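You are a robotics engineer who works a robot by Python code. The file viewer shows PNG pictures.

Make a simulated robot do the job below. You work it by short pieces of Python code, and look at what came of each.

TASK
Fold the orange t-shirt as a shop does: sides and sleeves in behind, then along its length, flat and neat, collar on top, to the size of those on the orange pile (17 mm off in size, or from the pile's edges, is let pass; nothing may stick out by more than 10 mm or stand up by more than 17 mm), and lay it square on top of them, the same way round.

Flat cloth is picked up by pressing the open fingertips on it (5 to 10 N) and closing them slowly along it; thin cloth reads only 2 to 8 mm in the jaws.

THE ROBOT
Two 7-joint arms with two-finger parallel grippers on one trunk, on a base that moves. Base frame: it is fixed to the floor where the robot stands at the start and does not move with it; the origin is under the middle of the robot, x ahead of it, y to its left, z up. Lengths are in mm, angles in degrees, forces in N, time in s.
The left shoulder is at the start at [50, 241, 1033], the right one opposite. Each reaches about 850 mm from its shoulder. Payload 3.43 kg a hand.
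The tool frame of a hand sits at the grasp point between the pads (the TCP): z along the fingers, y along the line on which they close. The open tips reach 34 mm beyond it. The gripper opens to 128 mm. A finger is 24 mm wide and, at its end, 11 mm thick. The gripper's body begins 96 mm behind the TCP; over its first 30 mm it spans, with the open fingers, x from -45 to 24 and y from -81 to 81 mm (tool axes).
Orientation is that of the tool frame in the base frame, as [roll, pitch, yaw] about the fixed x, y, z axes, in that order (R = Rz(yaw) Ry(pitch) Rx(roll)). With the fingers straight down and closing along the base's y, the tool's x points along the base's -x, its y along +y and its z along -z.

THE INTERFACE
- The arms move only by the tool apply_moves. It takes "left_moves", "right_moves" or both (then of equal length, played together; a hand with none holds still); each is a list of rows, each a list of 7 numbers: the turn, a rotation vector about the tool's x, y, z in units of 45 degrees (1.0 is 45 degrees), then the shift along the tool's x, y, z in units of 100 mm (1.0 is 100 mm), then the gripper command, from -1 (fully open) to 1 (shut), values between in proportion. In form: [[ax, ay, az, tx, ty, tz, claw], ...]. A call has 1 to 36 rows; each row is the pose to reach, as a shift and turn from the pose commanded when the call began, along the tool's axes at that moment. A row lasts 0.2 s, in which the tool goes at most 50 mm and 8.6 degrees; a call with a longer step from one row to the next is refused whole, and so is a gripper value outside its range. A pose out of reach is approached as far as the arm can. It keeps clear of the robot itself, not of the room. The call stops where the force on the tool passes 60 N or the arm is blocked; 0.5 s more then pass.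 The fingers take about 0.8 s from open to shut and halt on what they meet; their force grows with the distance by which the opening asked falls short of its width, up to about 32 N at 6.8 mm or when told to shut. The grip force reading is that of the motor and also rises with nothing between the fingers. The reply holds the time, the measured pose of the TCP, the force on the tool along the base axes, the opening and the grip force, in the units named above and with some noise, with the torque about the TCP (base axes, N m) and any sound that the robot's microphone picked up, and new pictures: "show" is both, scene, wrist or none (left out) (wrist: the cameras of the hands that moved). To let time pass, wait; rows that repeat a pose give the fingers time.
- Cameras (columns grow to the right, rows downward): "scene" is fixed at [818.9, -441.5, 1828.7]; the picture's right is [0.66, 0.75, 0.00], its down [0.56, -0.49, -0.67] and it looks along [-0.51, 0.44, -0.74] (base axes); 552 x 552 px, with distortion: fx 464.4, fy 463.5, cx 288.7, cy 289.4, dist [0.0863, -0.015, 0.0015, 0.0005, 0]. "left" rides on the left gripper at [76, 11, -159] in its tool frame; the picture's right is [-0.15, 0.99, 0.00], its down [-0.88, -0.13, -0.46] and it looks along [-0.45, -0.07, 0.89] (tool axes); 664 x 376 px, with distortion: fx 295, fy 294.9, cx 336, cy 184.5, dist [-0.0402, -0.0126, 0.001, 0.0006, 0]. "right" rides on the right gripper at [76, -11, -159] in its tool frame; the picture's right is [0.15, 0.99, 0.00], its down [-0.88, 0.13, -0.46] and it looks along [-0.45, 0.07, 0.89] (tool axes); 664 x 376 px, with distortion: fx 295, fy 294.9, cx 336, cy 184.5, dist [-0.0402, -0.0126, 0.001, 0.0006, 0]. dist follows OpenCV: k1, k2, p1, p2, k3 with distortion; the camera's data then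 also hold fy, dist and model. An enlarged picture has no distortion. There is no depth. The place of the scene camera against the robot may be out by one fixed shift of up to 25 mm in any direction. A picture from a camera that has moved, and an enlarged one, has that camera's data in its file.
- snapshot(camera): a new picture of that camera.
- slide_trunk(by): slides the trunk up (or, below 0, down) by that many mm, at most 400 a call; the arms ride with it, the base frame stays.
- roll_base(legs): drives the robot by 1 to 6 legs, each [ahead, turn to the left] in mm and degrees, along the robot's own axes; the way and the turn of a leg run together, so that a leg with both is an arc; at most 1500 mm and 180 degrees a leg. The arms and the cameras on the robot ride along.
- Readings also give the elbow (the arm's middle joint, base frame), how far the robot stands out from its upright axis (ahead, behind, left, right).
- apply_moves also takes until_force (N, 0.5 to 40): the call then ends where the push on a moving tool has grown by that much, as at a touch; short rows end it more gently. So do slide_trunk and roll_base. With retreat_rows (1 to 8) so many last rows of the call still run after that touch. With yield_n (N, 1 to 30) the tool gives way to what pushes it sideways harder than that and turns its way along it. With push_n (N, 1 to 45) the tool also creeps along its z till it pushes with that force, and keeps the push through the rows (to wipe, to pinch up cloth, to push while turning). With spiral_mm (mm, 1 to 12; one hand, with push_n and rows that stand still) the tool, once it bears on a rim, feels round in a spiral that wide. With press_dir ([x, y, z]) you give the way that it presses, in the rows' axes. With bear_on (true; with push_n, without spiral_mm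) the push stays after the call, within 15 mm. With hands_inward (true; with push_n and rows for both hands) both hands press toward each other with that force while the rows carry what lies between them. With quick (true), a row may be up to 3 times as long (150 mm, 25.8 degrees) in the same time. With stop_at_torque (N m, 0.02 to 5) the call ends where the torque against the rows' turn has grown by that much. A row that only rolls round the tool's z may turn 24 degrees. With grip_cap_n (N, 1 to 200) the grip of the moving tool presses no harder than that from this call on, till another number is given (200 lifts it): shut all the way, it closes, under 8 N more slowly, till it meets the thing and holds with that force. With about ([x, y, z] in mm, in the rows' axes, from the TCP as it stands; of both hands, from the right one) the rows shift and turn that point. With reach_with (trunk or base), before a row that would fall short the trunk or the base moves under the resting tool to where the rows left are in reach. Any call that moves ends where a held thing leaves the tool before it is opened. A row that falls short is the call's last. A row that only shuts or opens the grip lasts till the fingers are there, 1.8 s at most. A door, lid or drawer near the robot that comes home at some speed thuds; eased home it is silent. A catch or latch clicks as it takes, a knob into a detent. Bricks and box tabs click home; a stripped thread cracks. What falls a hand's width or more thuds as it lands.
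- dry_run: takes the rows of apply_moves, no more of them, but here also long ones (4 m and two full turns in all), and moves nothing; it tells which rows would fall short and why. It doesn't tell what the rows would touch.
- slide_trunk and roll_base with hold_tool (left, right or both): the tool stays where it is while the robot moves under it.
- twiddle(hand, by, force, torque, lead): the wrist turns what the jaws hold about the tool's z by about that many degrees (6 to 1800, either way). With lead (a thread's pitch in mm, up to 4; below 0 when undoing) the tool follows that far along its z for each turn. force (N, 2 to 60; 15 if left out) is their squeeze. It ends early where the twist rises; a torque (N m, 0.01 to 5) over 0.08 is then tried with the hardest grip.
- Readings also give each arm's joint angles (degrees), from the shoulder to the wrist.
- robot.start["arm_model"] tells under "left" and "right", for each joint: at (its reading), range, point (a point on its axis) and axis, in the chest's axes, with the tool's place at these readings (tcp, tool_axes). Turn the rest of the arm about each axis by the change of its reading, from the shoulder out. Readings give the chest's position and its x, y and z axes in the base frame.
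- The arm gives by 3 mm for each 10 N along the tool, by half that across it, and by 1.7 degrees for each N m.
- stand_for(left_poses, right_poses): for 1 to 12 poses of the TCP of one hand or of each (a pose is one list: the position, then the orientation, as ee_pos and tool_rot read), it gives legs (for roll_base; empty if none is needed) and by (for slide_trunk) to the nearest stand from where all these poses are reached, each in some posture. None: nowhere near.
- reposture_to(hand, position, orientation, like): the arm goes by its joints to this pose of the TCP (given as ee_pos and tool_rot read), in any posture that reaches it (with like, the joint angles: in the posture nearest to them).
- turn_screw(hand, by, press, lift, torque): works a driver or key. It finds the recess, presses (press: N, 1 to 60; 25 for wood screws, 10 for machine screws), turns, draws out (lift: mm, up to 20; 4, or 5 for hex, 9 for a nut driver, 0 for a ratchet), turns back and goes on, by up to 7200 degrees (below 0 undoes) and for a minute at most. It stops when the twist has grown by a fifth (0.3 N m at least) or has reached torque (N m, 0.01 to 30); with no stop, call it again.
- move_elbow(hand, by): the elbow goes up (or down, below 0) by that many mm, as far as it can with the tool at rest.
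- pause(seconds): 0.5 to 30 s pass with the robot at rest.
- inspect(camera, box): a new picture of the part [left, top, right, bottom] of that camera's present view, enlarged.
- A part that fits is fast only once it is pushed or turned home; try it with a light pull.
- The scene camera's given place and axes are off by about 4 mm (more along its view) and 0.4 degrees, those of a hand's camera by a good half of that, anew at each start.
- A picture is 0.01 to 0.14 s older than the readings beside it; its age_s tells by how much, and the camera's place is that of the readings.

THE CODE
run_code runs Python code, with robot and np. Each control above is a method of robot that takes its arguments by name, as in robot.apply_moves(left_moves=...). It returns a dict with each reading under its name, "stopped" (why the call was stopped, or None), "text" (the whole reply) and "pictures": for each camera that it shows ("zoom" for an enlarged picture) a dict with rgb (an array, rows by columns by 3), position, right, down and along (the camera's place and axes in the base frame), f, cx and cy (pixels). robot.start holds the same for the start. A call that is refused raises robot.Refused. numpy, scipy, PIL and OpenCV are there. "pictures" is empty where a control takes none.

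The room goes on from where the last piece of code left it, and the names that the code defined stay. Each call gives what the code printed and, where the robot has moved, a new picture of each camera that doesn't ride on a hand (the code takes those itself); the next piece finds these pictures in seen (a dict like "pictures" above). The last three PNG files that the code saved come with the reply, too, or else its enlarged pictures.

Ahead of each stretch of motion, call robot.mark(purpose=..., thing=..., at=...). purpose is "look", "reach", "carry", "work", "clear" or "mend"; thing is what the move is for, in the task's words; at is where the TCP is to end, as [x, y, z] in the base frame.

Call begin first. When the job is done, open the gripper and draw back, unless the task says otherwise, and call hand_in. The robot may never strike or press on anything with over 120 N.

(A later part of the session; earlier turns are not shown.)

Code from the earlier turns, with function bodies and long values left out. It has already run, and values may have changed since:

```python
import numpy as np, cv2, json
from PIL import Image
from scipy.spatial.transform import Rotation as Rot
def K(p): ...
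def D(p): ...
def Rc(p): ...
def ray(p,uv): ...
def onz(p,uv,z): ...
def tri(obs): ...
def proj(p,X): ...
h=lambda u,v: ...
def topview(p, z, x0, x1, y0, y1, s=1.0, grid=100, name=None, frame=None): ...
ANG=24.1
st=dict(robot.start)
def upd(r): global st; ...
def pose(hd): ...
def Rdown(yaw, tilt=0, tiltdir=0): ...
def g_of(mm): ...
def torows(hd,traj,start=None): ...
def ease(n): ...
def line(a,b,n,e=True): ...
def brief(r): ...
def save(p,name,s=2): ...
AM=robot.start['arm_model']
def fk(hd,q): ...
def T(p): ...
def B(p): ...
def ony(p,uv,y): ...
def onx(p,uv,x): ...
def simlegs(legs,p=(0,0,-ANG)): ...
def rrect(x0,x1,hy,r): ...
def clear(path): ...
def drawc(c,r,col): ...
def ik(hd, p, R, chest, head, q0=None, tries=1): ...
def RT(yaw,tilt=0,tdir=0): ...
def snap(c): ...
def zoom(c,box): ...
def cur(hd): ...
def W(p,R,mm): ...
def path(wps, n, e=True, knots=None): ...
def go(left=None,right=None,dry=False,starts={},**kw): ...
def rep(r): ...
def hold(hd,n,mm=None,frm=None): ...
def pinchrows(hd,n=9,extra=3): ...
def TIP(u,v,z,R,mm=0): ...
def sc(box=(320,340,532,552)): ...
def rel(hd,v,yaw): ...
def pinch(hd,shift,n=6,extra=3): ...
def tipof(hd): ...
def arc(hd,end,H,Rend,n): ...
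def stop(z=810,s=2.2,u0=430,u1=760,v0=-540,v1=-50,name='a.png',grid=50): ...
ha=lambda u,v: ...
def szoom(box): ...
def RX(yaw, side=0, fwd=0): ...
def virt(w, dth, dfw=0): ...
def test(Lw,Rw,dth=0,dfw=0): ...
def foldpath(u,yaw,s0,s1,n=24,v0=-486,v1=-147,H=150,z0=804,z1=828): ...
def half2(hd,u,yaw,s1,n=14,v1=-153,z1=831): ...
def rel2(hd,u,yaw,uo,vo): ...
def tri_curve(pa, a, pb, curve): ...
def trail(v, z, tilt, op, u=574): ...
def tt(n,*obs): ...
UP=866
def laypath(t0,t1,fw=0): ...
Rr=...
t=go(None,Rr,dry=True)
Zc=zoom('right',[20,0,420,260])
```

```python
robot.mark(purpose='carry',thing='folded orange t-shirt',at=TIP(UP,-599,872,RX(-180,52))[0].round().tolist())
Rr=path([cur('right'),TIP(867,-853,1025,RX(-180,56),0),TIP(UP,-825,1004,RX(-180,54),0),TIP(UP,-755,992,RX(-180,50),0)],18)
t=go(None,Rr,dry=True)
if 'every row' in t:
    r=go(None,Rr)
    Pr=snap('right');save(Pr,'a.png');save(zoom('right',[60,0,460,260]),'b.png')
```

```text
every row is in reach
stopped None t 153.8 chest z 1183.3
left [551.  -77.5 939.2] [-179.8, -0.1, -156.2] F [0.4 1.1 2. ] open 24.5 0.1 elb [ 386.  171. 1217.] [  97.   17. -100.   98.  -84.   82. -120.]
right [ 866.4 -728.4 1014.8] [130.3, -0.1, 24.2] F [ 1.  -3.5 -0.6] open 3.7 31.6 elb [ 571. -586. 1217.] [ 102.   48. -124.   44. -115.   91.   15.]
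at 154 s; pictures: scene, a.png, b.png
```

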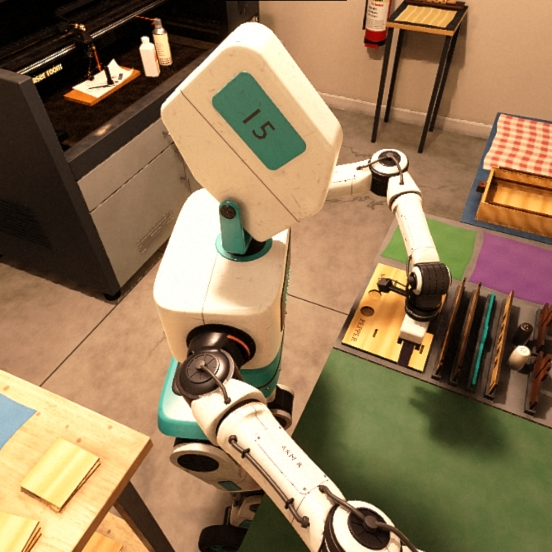

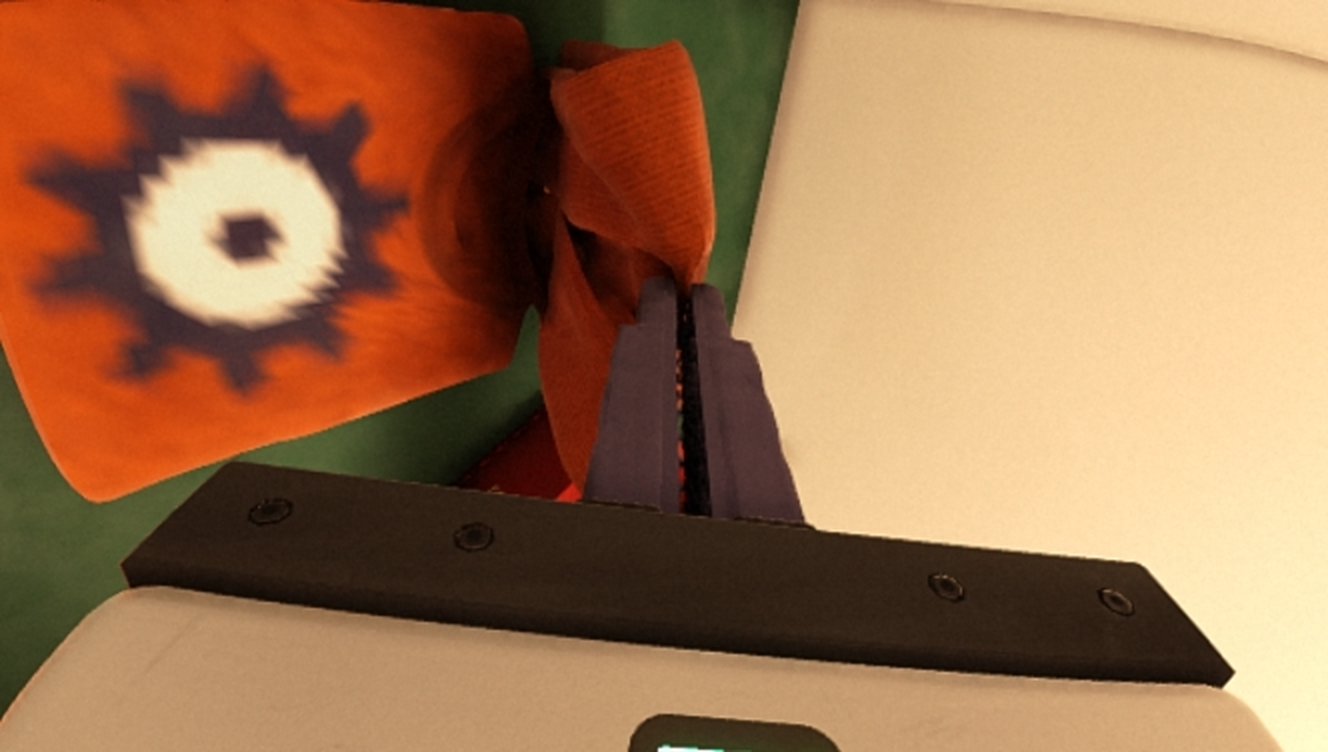

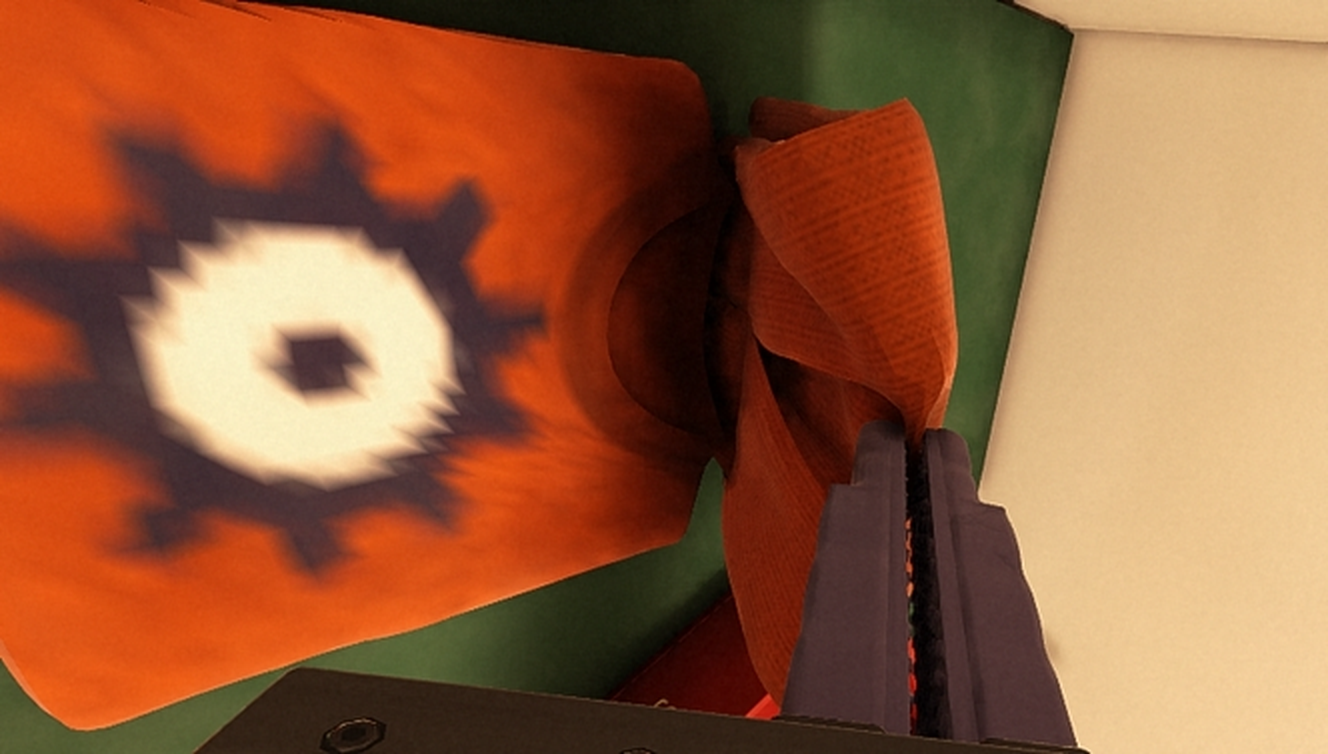

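```python
RLk=RT(-58,48,-58)
L=path([cur('left'),W((610,-200,985),RT(-28,24,-45),80),W((670,-330,985),RLk,128)],14)
t=go(L,dry=True)
if 'every row' in t:
    robot.mark(purpose='look',thing='folded orange t-shirt on the pile',at=L[-1][0].round().tolist())
    r=go(L)
    Pl=snap('left');save(Pl,'a.png')
    def zbox(c,P,lo,hi):
        u,v=proj(P,np.array([B([a,b,z]) for a in(lo[0],hi[0]) for b in(lo[1],hi[1]) for z in(lo[2],hi[2])]))
        return zoom(c,[max(0,u.min()),max(0,v.min()),min(663,u.max()),min(375,v.max())])
    Za=zbox('left',Pl,(760,-860,800),(970,-700,1020))
    Image.fromarray(Za['rgb'][::-1,::-1]).resize((1328,754),Image.LANCZOS).save('b.png')
```

```text
every row is in reach
stopped None t 157.5 chest z 1183.3
left [ 670.9 -331.1  984.1] [179.4, 47.8, 145.5] F [1.8 2.7 1. ] open 128.0 0.0 elb [ 428.   78. 1154.] [  85.   -2.  -91.   82. -102.   41. -171.]
right [ 866.3 -728.9 1014.7] [130.3, -0.1, 24.2] F [ 1.6 -3.5 -1.5] open 3.7 31.8 elb [ 571. -586. 1217.] [ 102.   48. -124.   44. -115.   91.   15.]
at 158 s; pictures: scene, a.png, b.png
```

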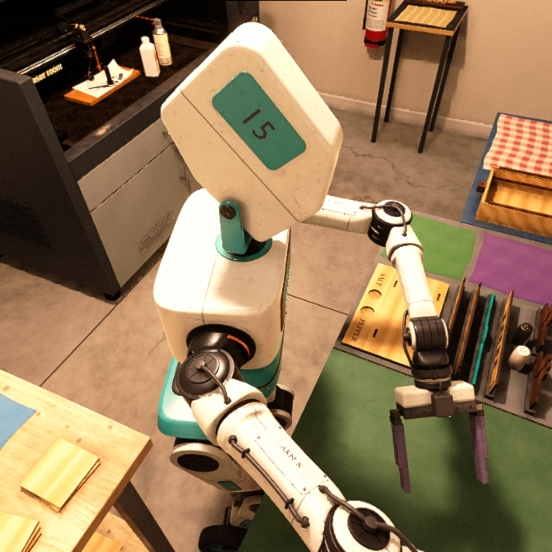

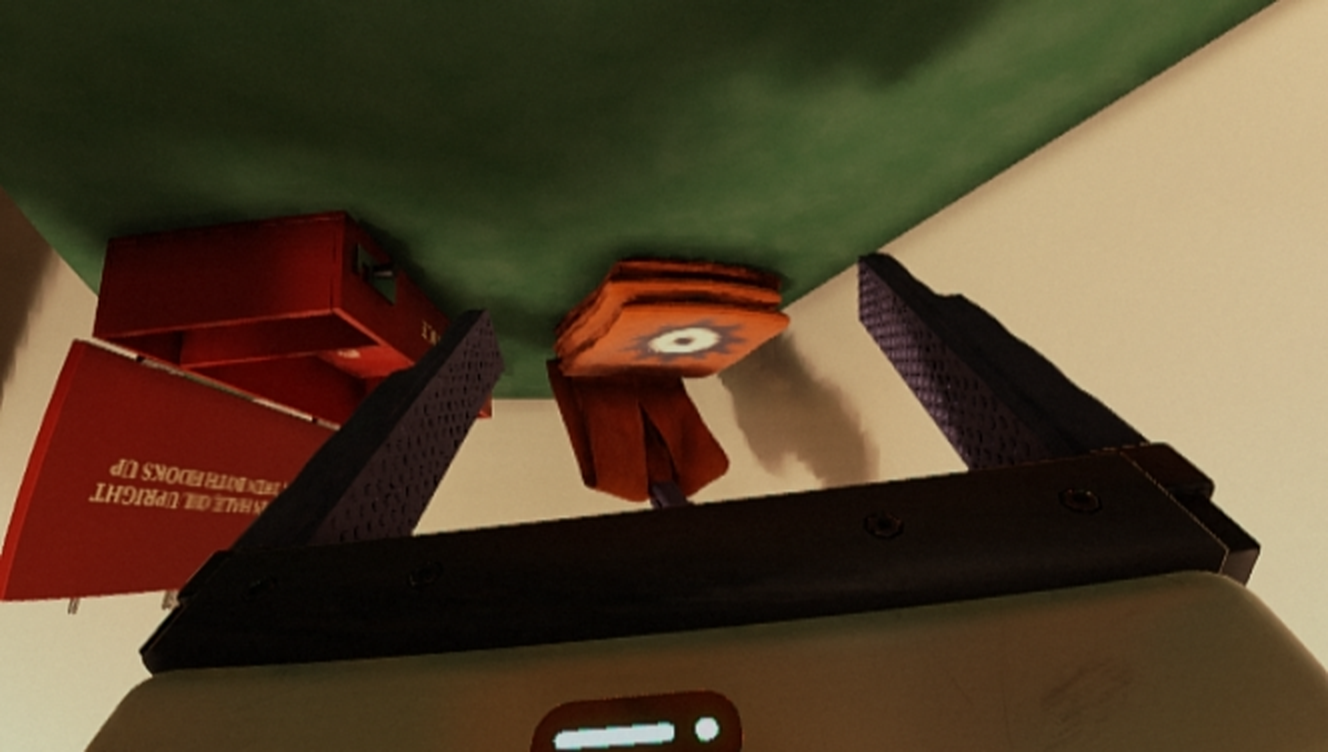

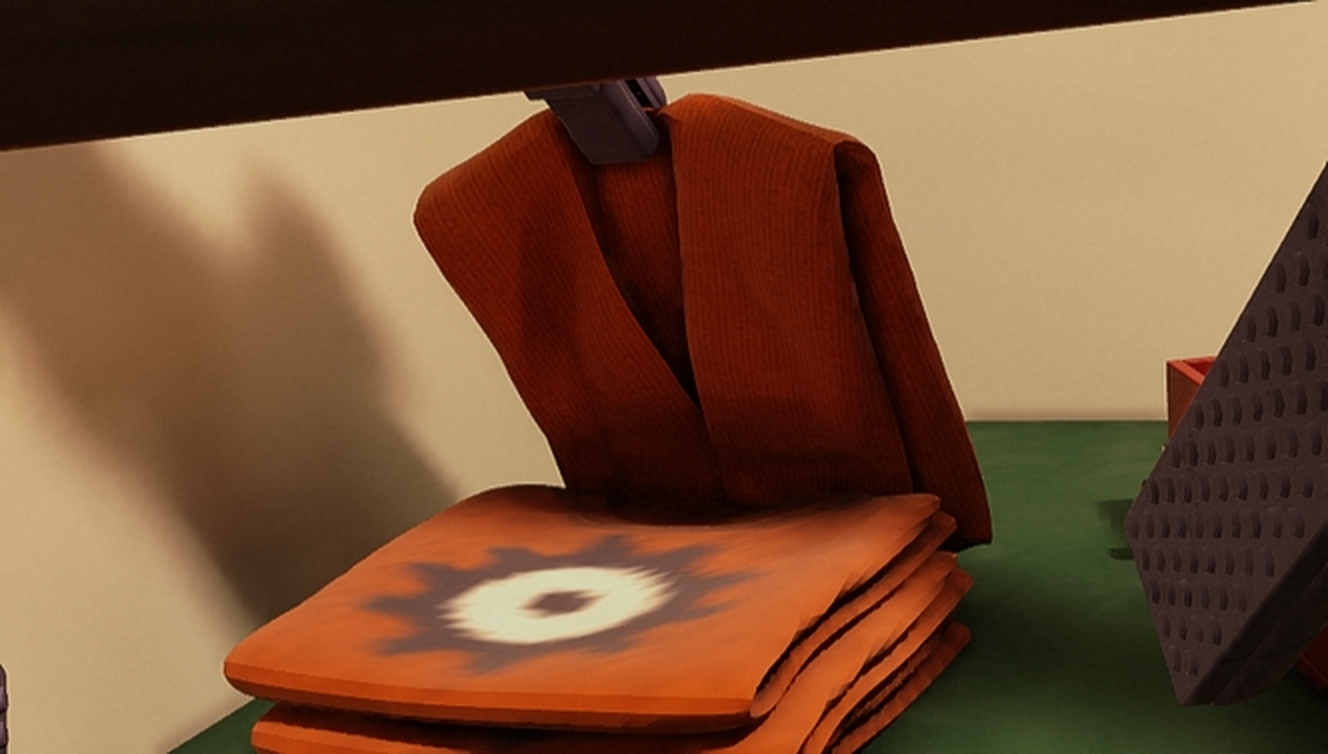

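```python
FA=40.
def RY(yaw,side=0,fa=FA): return Rot.from_euler('z',fa,degrees=True)*RX(yaw,side)
robot.mark(purpose='mend',thing='folded orange t-shirt',at=B([610,-290,1090]).round().tolist())
Rr=path([cur('right'),TIP(866,-775,1085,RX(-180,48),0),TIP(825,-640,1098,RX(-180,34),0),TIP(720,-430,1080,RY(-180,16,15),0),TIP(610,-290,1062,RY(-180,8,40),0)],32)
L=path([cur('left'),W((600,-170,1010),RT(-35,40,-45),110),W((520,0,1010),RT(-30,40,-45),100)],32,knots=[0,.35,.75])
t=go(L,Rr,dry=True)
if 'every row' in t:
    r=go(L,Rr)
    Pl=snap('left');Pr=snap('right');save(Pr,'a.png');Image.fromarray(Pl['rgb'][::-1,::-1]).resize((1328,752),Image.LANCZOS).save('b.png')
```

```text
every row is in reach
stopped None t 164.4 chest z 1185.8
left [ 5.1830e+02 -2.0000e-01  1.0095e+03] [-167.8, 38.5, 178.6] F [ 3.   2.  -1.2] open 101.0 0.1 elb [ 185.  306. 1186.] [  90.   63.  -89.  129.  -90.   51. -164.]
right [ 606.5 -285.8 1097.4] [172.0, 0.0, 64.0] F [ 2.  -3.2 -0.9] open 3.4 31.7 elb [ 549. -559. 1326.] [ 126.   41. -105.  111.  -68.   95.   46.]
at 165 s; pictures: scene, a.png, b.png
```

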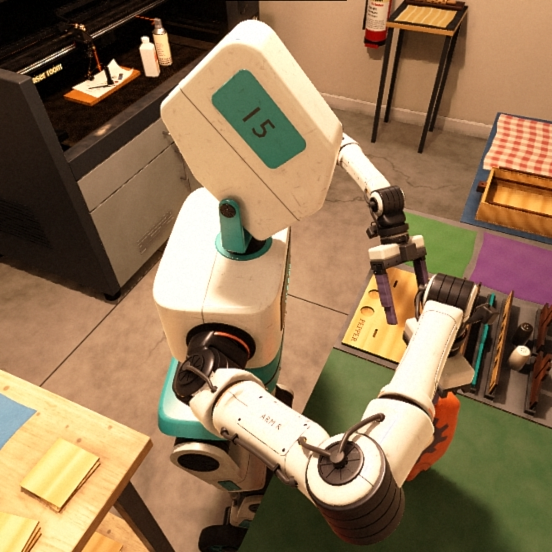

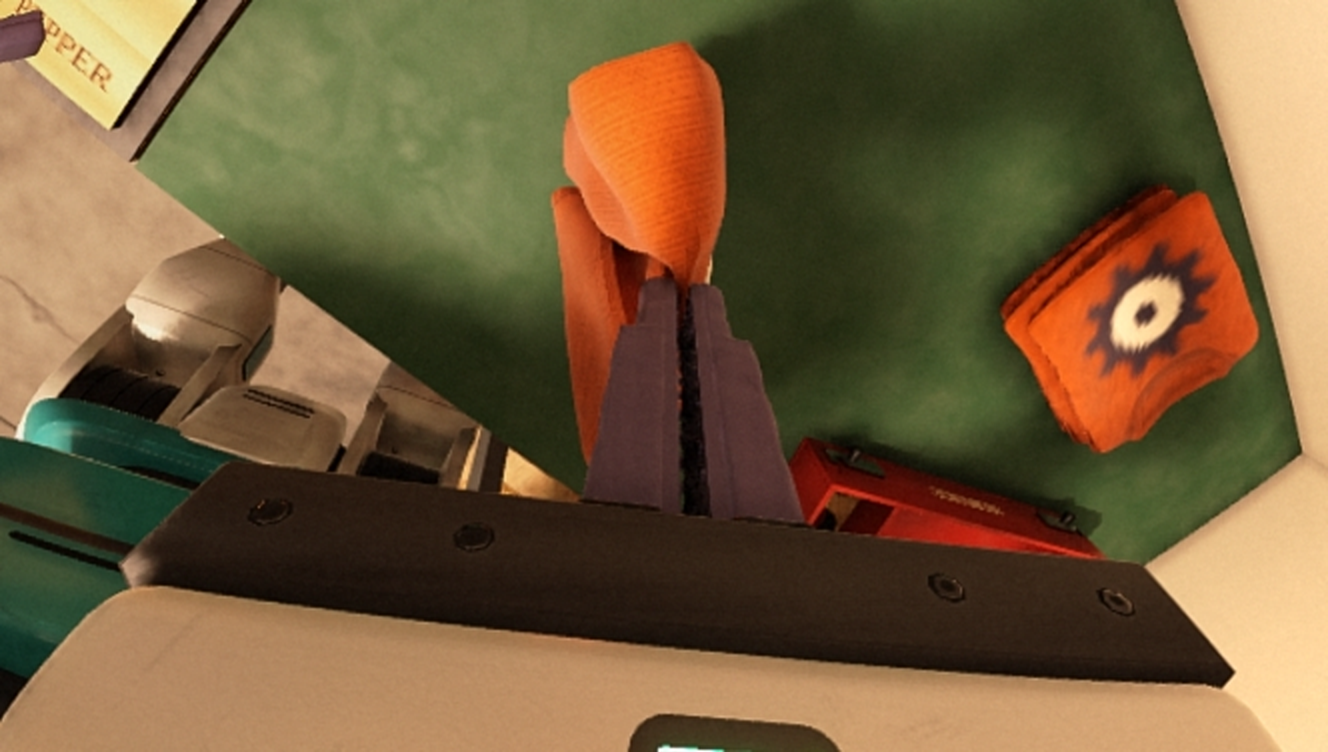

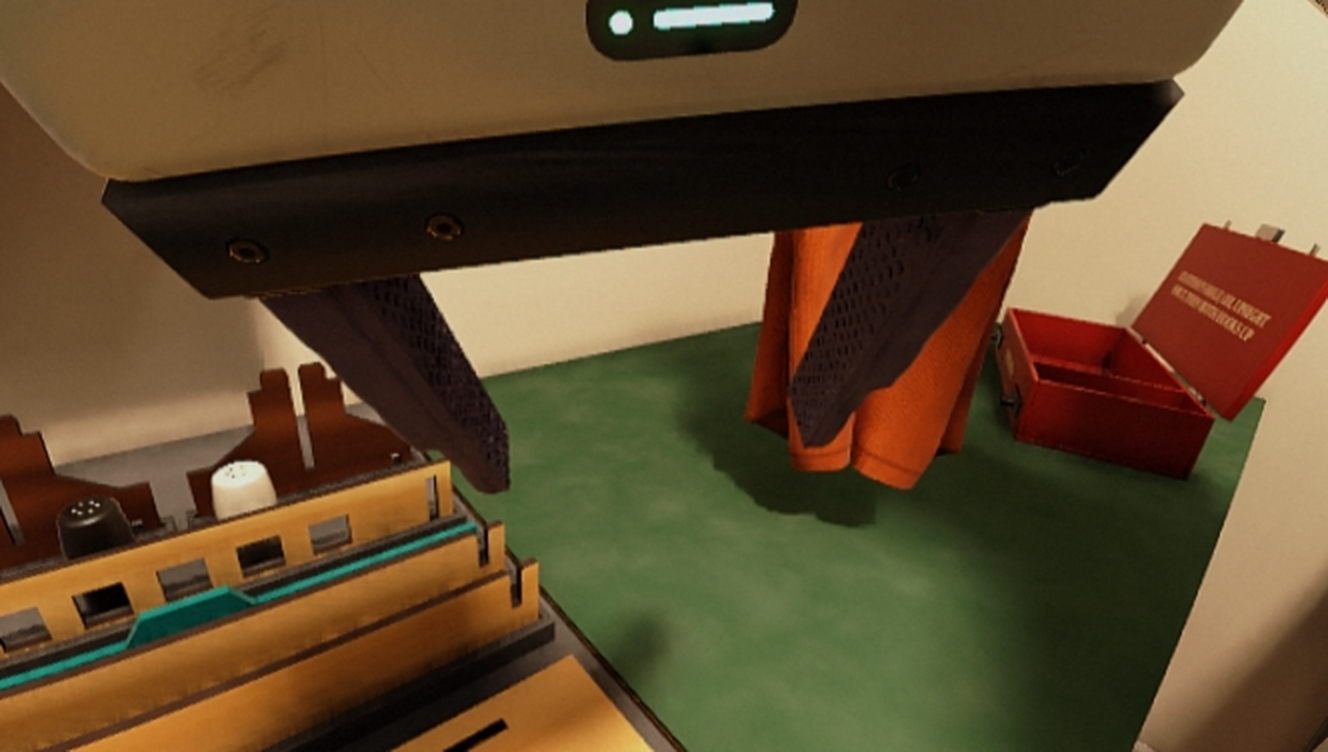

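```python
import inspect as _i
print(st.keys())
ps=snap('scene'); save(ps,'s.png',2)
pl=snap('left'); save(pl,'l.png',2)
pr=snap('right'); save(pr,'r.png',2)
```

```text
dict_keys(['stopped', 'text', 'clock', 'left_ee_pos', 'left_tool_rot', 'left_contact_force', 'left_ft_torque', 'left_opening', 'left_grasp_force', 'left_joint angles', 'left_elbow', 'right_ee_pos', 'right_tool_rot', 'right_contact_force', 'right_ft_torque', 'right_opening', 'right_grasp_force', 'right_joint angles', 'right_elbow', 'trunk travel left (down, up)', 'robot x, y, heading', 'stands out', 'chest position', 'chest axes', 'pictures', 'arm_model', "right joints allow a turn about the tool's z of", 'stops so far', 'stopped in leg 4', "left joints allow a turn about the tool's z of", 'left_mean force', 'right_mean force'])
at 167 s; pictures: s.png, l.png, r.png
```

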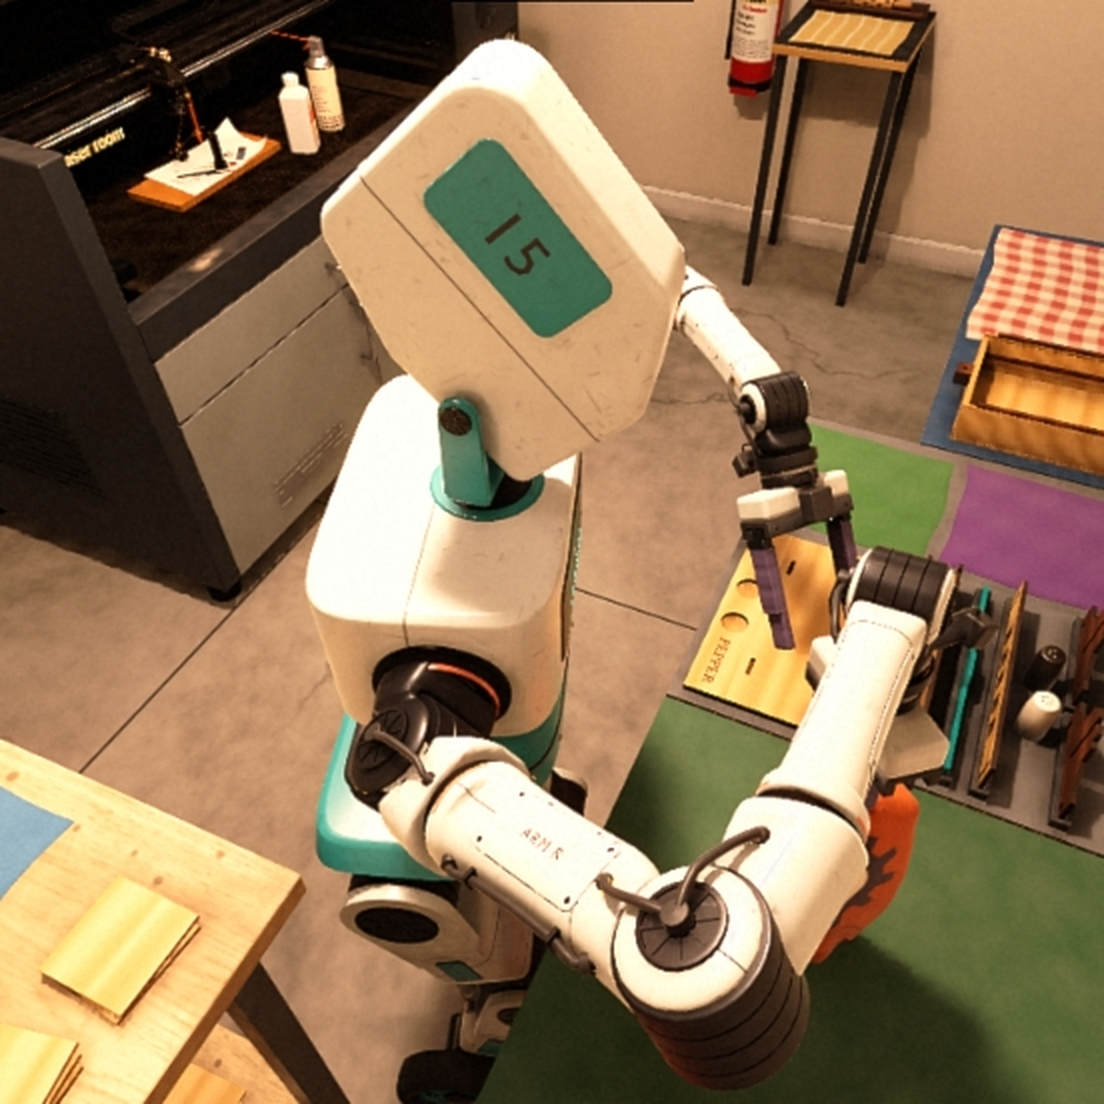

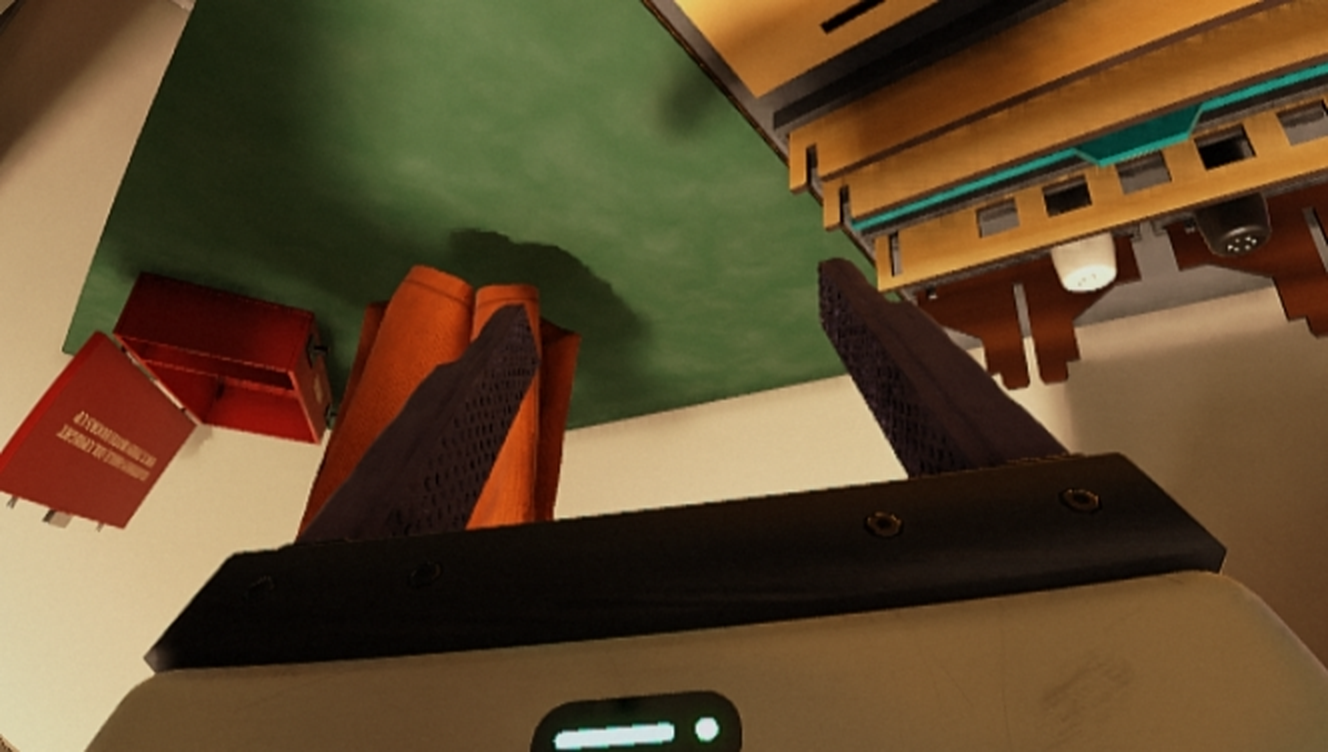

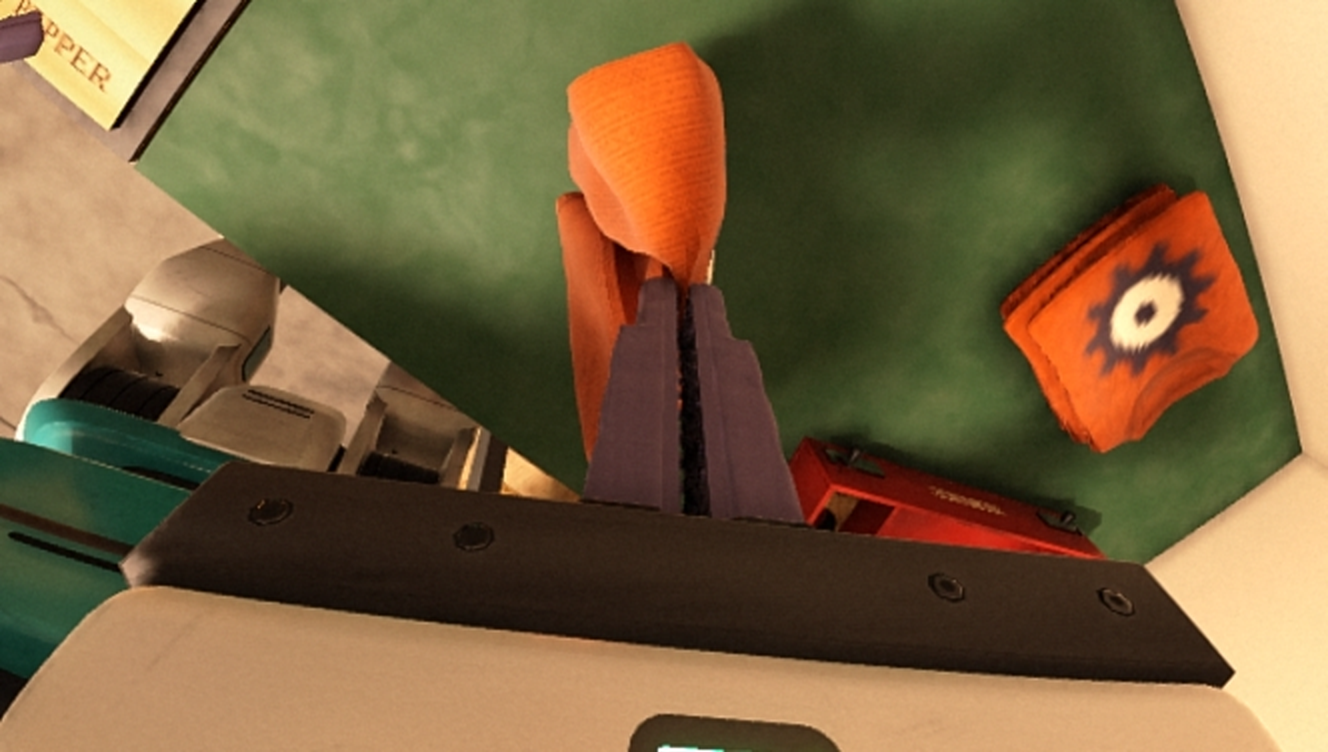

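```python
z1=zoom('left',[130,110,320,290]);save(z1,'a.png',1.5)
z2=zoom('right',[250,5,420,240]);save(z2,'b.png',1.5)
z3=szoom([390,370,490,500]);save(z3,'c.png',1.5)
rep(st); print(st['robot x, y, heading'], st['stands out'], st['chest position'], st['trunk travel left (down, up)'])
```

```text
stopped None t 164.4 chest z 1185.8
left [ 5.1830e+02 -2.0000e-01  1.0095e+03] [-167.8, 38.5, 178.6] F [ 3.   2.  -1.2] open 101.0 0.1 elb [ 185.  306. 1186.] [  90.   63.  -89.  129.  -90.   51. -164.]
right [ 606.5 -285.8 1097.4] [172.0, 0.0, 64.0] F [ 2.  -3.2 -0.9] open 3.4 31.7 elb [ 549. -559. 1326.] [ 126.   41. -105.  111.  -68.   95.   46.]
[247.9, -157.0, 44.3] [490.0, 280.0, 570.0, 490.0] [248.9, -154.8, 1185.8] [-355.0, 46.0]
at 167 s; pictures: a.png, b.png, c.png
```

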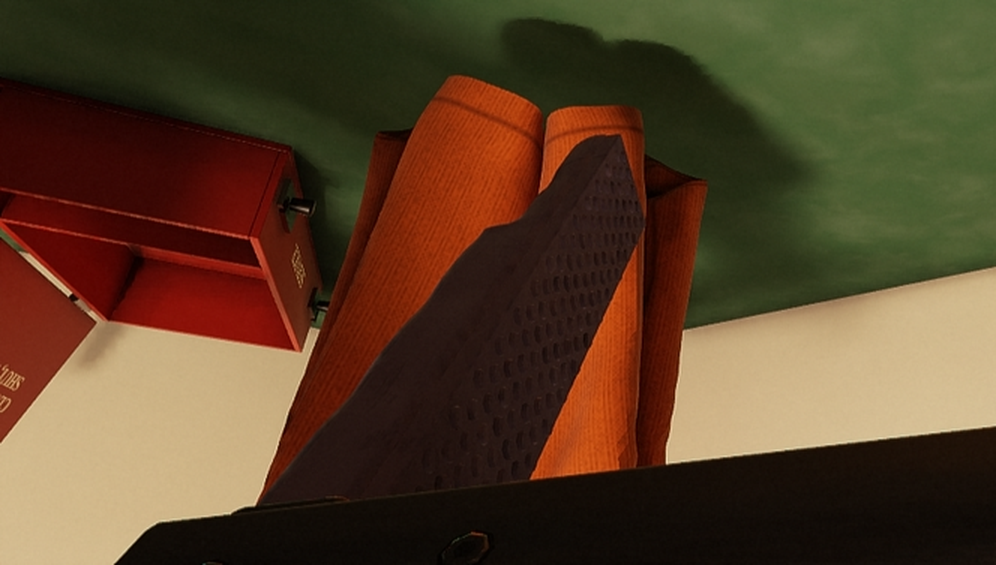

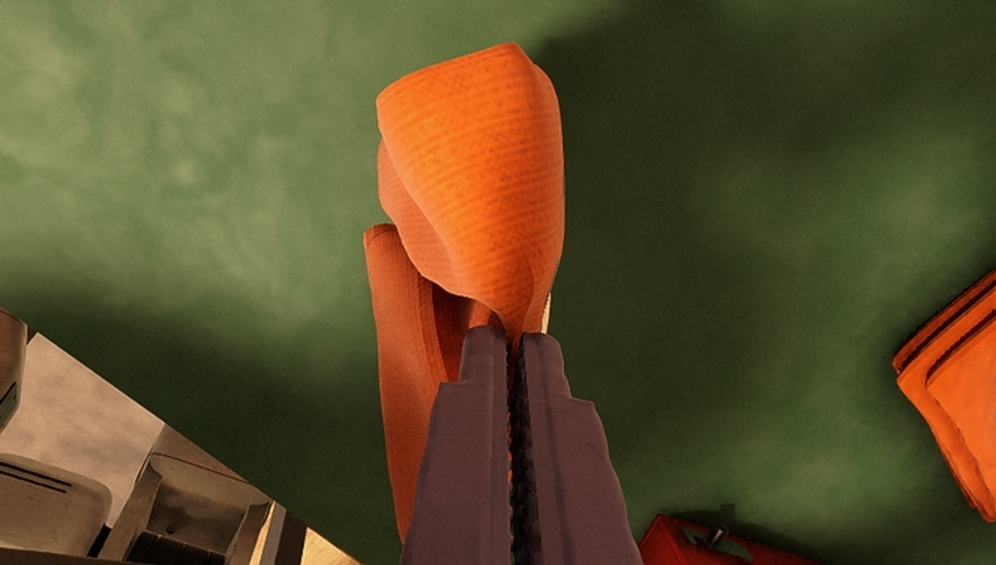

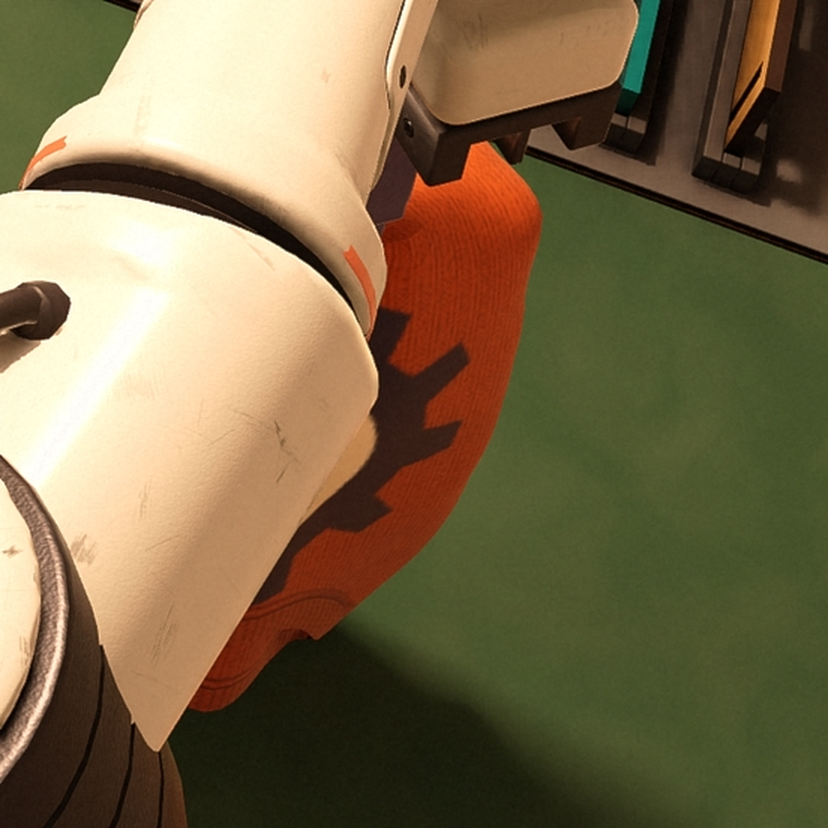

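```python
print(np.array(AM['right']['range']).T, np.array(AM['left']['range']).T)
def RH(head,down=0,roll=0):
    # fingers point along table heading 'head', pitched down; tool x (camera) up; roll>0: top leans to the left
    z=np.array([1,0,0.]);x=np.array([0,0,1.]);y=np.cross(z,x)
    R0=Rot.from_matrix(np.c_[x,y,z])
    return Rot.from_euler('z',head+ANG,degrees=True)*Rot.from_euler('y',down,degrees=True)*Rot.from_euler('x',-roll,degrees=True)*R0
def chest_for(head,z=1185):
    return B([162,-244,z]),head+ANG
def show_ik(hd,w,head,q0=None,z=1185):
    c,hh=chest_for(head,z)
    q,e,pts=ik(hd,w[0],w[1],c,hh,q0 if q0 is not None else st[hd+'_joint angles'])
    print(hd,'head',head,'q',np.round(q),'err',round(e,1),'elb',T(pts[3]).round(),'wr',T(pts[5]).round(),T(pts[6]).round())
    return q,pts
for head in (20,0):
  for FAx,C in ((40,(600,-250)),(55,(620,-230)),(70,(630,-220))):
    d=np.array([np.cos(np.radians(FAx)),np.sin(np.radians(FAx))])
    tip=np.array(C)+35*d
    w=TIP(tip[0],tip[1],868,RH(FAx,4),60)
    print(FAx,C);show_ik('right',w,head)
    t=test(None,[w],head-20.2);print('   ',t[:300].replace('\n',' | '))
```

```text
[[ -66.  -23. -147.    2. -164. -115. -172.]
 [ 170.  147.  147.  144.  164.  115.  172.]] [[ -66.  -23. -147.    2. -164. -115. -172.]
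 [ 170.  147.  147.  144.  164.  115.  172.]]
40 (600, -250)
right head 20 q [ -32.   18.  -12.  122. -143.    1.  -28.] err 0.0 elb [ 189. -589.  925.] wr [ 420. -401.  887.] [ 463. -365.  883.]
    right hand would fall short: row 1 (row 1: joint 4 at its end (1 is at the shoulder); short by 137.0 mm and 52.0 degrees; another posture of the arm reaches the last pose; with reach_with the robot looks for a place from which the rows are in reach)
55 (620, -230)
right head 20 q [  53.   60. -114.  116.  -80.  -51.  -45.] err 0.0 elb [ 503. -654. 1077.] wr [ 486. -422.  887.] [ 517. -377.  883.]
    right hand would fall short: row 1 (row 1: joint 4 at its end (1 is at the shoulder); short by 119.0 mm and 45.0 degrees; another posture of the arm reaches the last pose; with reach_with the robot looks for a place from which the rows are in reach)
70 (630, -220)
right head 20 q [  58.   62. -113.  107. -106.  -39.  -16.] err 0.0 elb [ 508. -656. 1092.] wr [ 550. -440.  887.] [ 569. -389.  883.]
    every row is in reach
40 (600, -250)
right head 0 q [  -9.   21.  -34.  112. -153.    7.  -15.] err 0.0 elb [ 182. -583.  892.] wr [ 420. -401.  887.] [ 463. -365.  883.]
    right hand would fall short: row 1 (row 1: joint 5 at its end (1 is at the shoulder); short by 106.0 mm and 31.0 degrees; another posture of the arm reaches the last pose; with reach_with the robot looks for a place from which the rows are in reach)
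55 (620, -230)
right head 0 q [  52.   41. -102.  103.  -86.  -29.  -40.] err 0.0 elb [ 403. -674. 1029.] wr [ 486. -422.  887.] [ 517. -377.  883.]
    every row is in reach
70 (630, -220)
right head 0 q [  64.   37. -112.   92. -121.  -31.    4.] err 0.0 elb [ 442. -656. 1066.] wr [ 550. -440.  887.] [ 569. -389.  883.]
    every row is in reach
at 167 s; pictures: scene
```

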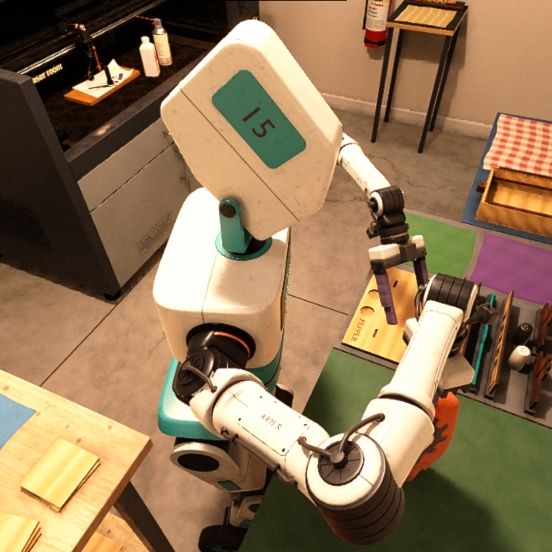

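```python
def quad(a,b,c,d,n=14):
    a,b,c,d=map(np.array,(a,b,c,d));s=np.linspace(0,1,n)
    return np.array([(a*(1-i)+b*i)*(1-j)+(d*(1-i)+c*i)*j for i in s for j in s])
LID=quad((412,-656,868),(585,-1030,868),(520,-1040,1033),(360,-683,1033),24)
BOX=np.r_[quad((412,-656,868),(577,-589,868),(760,-1000,868),(590,-1065,868),24),[[605,-620,860]]]
WOOD=quad((122,-474,873),(122,-1000,873),(-200,-1000,873),(-200,-474,873),24)
def segd(P,a,b):
    d=b-a;t=np.clip((P-a)@d/(d@d),0,1);return np.linalg.norm(P-(a+t[:,None]*d),axis=1).min()
def clear(pts,w):
    sh,el,wr=T(pts[1]),T(pts[3]),T(pts[5]);p=T(w[0]);R=w[1]
    body=T(w[0]+R.apply([0,0,-130]))
    out={}
    for nm,P in(('lid',LID),('box',BOX),('wood',WOOD)):
        out[nm]=int(min(segd(P,sh,el)-62,np.linalg.norm(P-el,axis=1).min()-72,segd(P,el,wr)-55,segd(P,wr,body)-50))
    cs=np.array([T(w[0]+R.apply([x,y,z])) for x in(-45,24) for y in(-81,81) for z in(-96,-126)])
    out['table']=int(min(cs[:,2].min(),wr[2]-50)-799)
    return out
def ikc(hd,w,head,q0,z=1185,pr=True):
    c,hh=chest_for(head,z)
    q,e,pts=ik(hd,w[0],w[1],c,hh,q0)
    if pr:print('  q',np.round(q),'err',round(e,1),'sh',T(pts[1]).round(),'elb',T(pts[3]).round(),'wr',T(pts[5]).round(),clear(pts,w))
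    return q
qh=[100,50,-120,105,-100,-40,-10]
for head in (20,10,0):
  print('HEAD',head)
  for FAx,C in ((55,(630,-240)),(70,(640,-240))):
    d=np.array([np.cos(np.radians(FAx)),np.sin(np.radians(FAx))]);tip=np.array(C)+35*d
    for dn in (4,10):
        q=ikc('right',TIP(tip[0],tip[1],868,RH(FAx,dn),60),head,qh,1225)
  for w in (TIP(800,-500,1090,RH(30,0)),TIP(899,-830,1090,RH(0,0)),TIP(899,-830,1030,RH(0,0)),TIP(899,-720,930,RH(0,4)),TIP(899,-620,870,RH(0,13))):
    q=ikc('right',w,head,q,1225)
```

```text
HEAD 20
  q [  62.   53. -131.  107.  -80.  -61.  -36.] err 0.0 sh [ 291. -454. 1225.] elb [ 533. -618. 1120.] wr [ 496. -432.  887.] {'lid': 129, 'box': 94, 'wood': 321, 'table': 33}
  q [  68.   54. -135.  112.  -73.  -56.  -40.] err 0.0 sh [ 291. -454. 1225.] elb [ 538. -623. 1141.] wr [ 498. -429.  915.] {'lid': 139, 'box': 110, 'wood': 325, 'table': 47}
  q [  69.   54. -135.   98. -102.  -54.  -13.] err 0.0 sh [ 291. -454. 1225.] elb [ 540. -619. 1141.] wr [ 560. -460.  887.] {'lid': 141, 'box': 65, 'wood': 329, 'table': 33}
  q [  74.   56. -136.  103.  -99.  -45.  -15.] err 0.0 sh [ 291. -454. 1225.] elb [ 539. -630. 1160.] wr [ 561. -457.  915.] {'lid': 146, 'box': 81, 'wood': 329, 'table': 47}
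  q [  82.  106. -111.  116.  -96.  -27.   -5.] err 0.0 sh [ 291. -454. 1225.] elb [ 331. -762. 1227.] wr [ 566. -635. 1090.] {'lid': 90, 'box': 166, 'wood': 329, 'table': 240}
  q [  80.   99. -110.   70. -103.  -30.   22.] err 0.0 sh [ 291. -454. 1225.] elb [ 371. -754. 1223.] wr [ 629. -830. 1090.] {'lid': 93, 'box': 167, 'wood': 329, 'table': 240}
  q [  72.   91. -118.   63.  -91.  -42.   20.] err 0.0 sh [ 291. -454. 1225.] elb [ 407. -742. 1212.] wr [ 629. -830. 1030.] {'lid': 79, 'box': 107, 'wood': 329, 'table': 180}
  q [  65.   81. -121.   74.  -66.  -50.   -5.] err 0.0 sh [ 291. -454. 1225.] elb [ 447. -720. 1188.] wr [ 630. -720.  949.] {'lid': 86, 'box': 25, 'wood': 329, 'table': 95}
  q [  66.   74. -121.   83.  -47.  -48.  -25.] err 0.0 sh [ 291. -454. 1225.] elb [ 477. -697. 1174.] wr [ 636. -620.  931.] {'lid': 101, 'box': 20, 'wood': 329, 'table': 56}
HEAD 10
  q [  64.   43. -128.  101.  -81.  -53.  -33.] err 0.0 sh [ 253. -473. 1225.] elb [ 492. -634. 1110.] wr [ 496. -432.  887.] {'lid': 88, 'box': 92, 'wood': 312, 'table': 33}
  q [  70.   44. -131.  106.  -72.  -49.  -38.] err 0.0 sh [ 253. -473. 1225.] elb [ 501. -636. 1133.] wr [ 498. -429.  915.] {'lid': 106, 'box': 109, 'wood': 313, 'table': 47}
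  q [  70.   42. -133.   91. -105.  -49.   -6.] err 0.0 sh [ 253. -473. 1225.] elb [ 506. -626. 1132.] wr [ 560. -460.  887.] {'lid': 112, 'box': 65, 'wood': 313, 'table': 33}
  q [  75.   44. -134.   96. -102.  -41.   -9.] err 0.0 sh [ 253. -473. 1225.] elb [ 508. -635. 1151.] wr [ 561. -457.  915.] {'lid': 121, 'box': 80, 'wood': 313, 'table': 47}
  q [  92.   89. -118.  111.  -89.  -25.  -10.] err 0.0 sh [ 253. -473. 1225.] elb [ 331. -773. 1216.] wr [ 566. -635. 1090.] {'lid': 84, 'box': 166, 'wood': 313, 'table': 240}
  q [  92.   82. -121.   65.  -99.  -28.   20.] err 0.0 sh [ 253. -473. 1225.] elb [ 365. -762. 1217.] wr [ 629. -830. 1090.] {'lid': 88, 'box': 167, 'wood': 313, 'table': 240}
  q [  80.   75. -123.   57.  -91.  -38.   20.] err 0.0 sh [ 253. -473. 1225.] elb [ 394. -748. 1199.] wr [ 629. -830. 1030.] {'lid': 69, 'box': 107, 'wood': 313, 'table': 180}
  q [  71.   67. -122.   68.  -66.  -45.   -6.] err 0.0 sh [ 253. -473. 1225.] elb [ 426. -725. 1170.] wr [ 630. -720.  949.] {'lid': 66, 'box': 25, 'wood': 313, 'table': 95}
  q [  72.   59. -124.   76.  -45.  -44.  -27.] err 0.0 sh [ 253. -473. 1225.] elb [ 458. -697. 1160.] wr [ 636. -620.  931.] {'lid': 80, 'box': 20, 'wood': 313, 'table': 56}
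HEAD 0
  q [  65.   33. -125.   94.  -85.  -46.  -28.] err 0.0 sh [ 212. -485. 1225.] elb [ 451. -639. 1100.] wr [ 496. -432.  887.] {'lid': 48, 'box': 92, 'wood': 291, 'table': 33}
  q [  71.   33. -128.   99.  -74.  -41.  -34.] err 0.0 sh [ 212. -485. 1225.] elb [ 461. -641. 1125.] wr [ 498. -429.  915.] {'lid': 70, 'box': 109, 'wood': 298, 'table': 47}
  q [  72.   29. -133.   82. -109.  -48.    2.] err 0.0 sh [ 212. -485. 1225.] elb [ 473. -621. 1125.] wr [ 560. -460.  887.] {'lid': 86, 'box': 66, 'wood': 299, 'table': 33}
  q [  76.   30. -133.   88. -106.  -40.    1.] err 0.0 sh [ 212. -485. 1225.] elb [ 476. -628. 1147.] wr [ 561. -457.  915.] {'lid': 99, 'box': 81, 'wood': 301, 'table': 47}
  q [  98.   69. -125.  104.  -84.  -28.   -9.] err 0.0 sh [ 212. -485. 1225.] elb [ 337. -770. 1230.] wr [ 566. -635. 1090.] {'lid': 92, 'box': 166, 'wood': 301, 'table': 240}
  q [  94.   62. -130.   56.  -92.  -31.   23.] err 0.0 sh [ 212. -485. 1225.] elb [ 371. -752. 1223.] wr [ 629. -830. 1090.] {'lid': 94, 'box': 167, 'wood': 301, 'table': 240}
  q [  83.   57. -129.   47.  -89.  -38.   25.] err 0.0 sh [ 212. -485. 1225.] elb [ 393. -735. 1190.] wr [ 629. -830. 1030.] {'lid': 66, 'box': 107, 'wood': 301, 'table': 180}
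  q [  74.   50. -126.   58.  -66.  -41.   -3.] err 0.0 sh [ 212. -485. 1225.] elb [ 413. -712. 1157.] wr [ 630. -720.  949.] {'lid': 55, 'box': 25, 'wood': 300, 'table': 95}
  q [  75.   42. -128.   66.  -43.  -40.  -24.] err 0.0 sh [ 212. -485. 1225.] elb [ 441. -682. 1151.] wr [ 636. -620.  931.] {'lid': 67, 'box': 20, 'wood': 300, 'table': 56}
at 167 s; pictures: none, as the robot has not moved
```

```python
FA2=60;C2=np.array([640.,-250.]);dF=np.array([np.cos(np.radians(FA2)),np.sin(np.radians(FA2))]);eF=np.array([dF[1],-dF[0]])
def SP(s,z,side,a=0,mm=0):
    p=C2+(s-245)*eF+a*dF;return TIP(p[0],p[1],z,RY(-180,side,FA2),mm)
dth=8-20.2
land=[SP(-5,1042,8),SP(10,1018,8),SP(55,990,8),SP(110,950,7),SP(175,890,4),SP(245,812,-6)]
print(test(None,land,dth))
print('hold left',test([cur('left')],None,dth))
for yaw in (60,-120):
    Lw=[W((480,70,1080),RT(-30,35,-60),100),TIP(520,-180,850,RT(-30),0),TIP(600,-230,900,RT((yaw-30)/2),40),TIP(C2[0],C2[1],803,RT(yaw,6,150),46),TIP(*(C2-55*eF),888,RT(yaw,0,150),0)]
    print(yaw,test(Lw,None,dth))
    q=st['left_joint angles']
    for w in Lw:
        q,_=show_ik('left',w,8,q)
```

```text
every row is in reach
hold left every row is in reach
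60 every row is in reach
left head 8 q [  26.   62.    9.  126.  -75.  102. -170.] err 0.0 elb [ 219.  285. 1065.] wr [ 412.  187. 1273.] [ 428.  160. 1228.]
left head 8 q [  54.   12.  -65.  108. -121.  113. -137.] err 0.0 elb [ 423.   83. 1012.] wr [ 520. -180. 1120.] [ 520. -180. 1065.]
left head 8 q [  65.   -2.  -62.   84. -121.  113. -101.] err 0.0 elb [ 463.   15. 1062.] wr [ 600. -230. 1170.] [ 600. -230. 1115.]
left head 8 q [  62.  -14.  -63.   52. -131.  102.  -72.] err 0.0 elb [ 454.  -51. 1052.] wr [ 664. -264. 1072.] [ 659. -261. 1017.]
left head 8 q [  63.    0.  -62.   86. -122.  113.  -55.] err 0.0 elb [ 457.   24. 1050.] wr [ 592. -222. 1158.] [ 592. -222. 1103.]
-120 left hand would fall short: row 3, 4, 5 (row 3: joint 7 at its end (1 is at the shoulder); short by 19.0 mm and 8.0 degrees; another posture of the arm reaches the last pose; with reach_with the robot looks for a place from which the rows are in reach)
left head 8 q [  26.   62.    9.  126.  -75.  102. -170.] err 0.0 elb [ 219.  285. 1065.] wr [ 412.  187. 1273.] [ 428.  160. 1228.]
left head 8 q [  54.   12.  -65.  108. -121.  113. -137.] err 0.0 elb [ 423.   83. 1012.] wr [ 520. -180. 1120.] [ 520. -180. 1065.]
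left head 8 q [  95.    5.  -98.   93.  -90.   81. -170.] err 42.5 elb [ 484.   52. 1209.] wr [ 557. -236. 1167.] [ 561. -236. 1112.]
left head 8 q [ 118.  -19. -145.  104. -106.   22. -170.] err 158.1 elb [ 454.  -71. 1307.] wr [ 494. -210. 1043.] [ 511. -217.  991.]
left head 8 q [ 138.  -20. -145.  118. -101.   11. -170.] err 120.9 elb [ 396.  -84. 1389.] wr [ 467. -183. 1114.] [ 484. -191. 1062.]
at 167 s; pictures: scene
```

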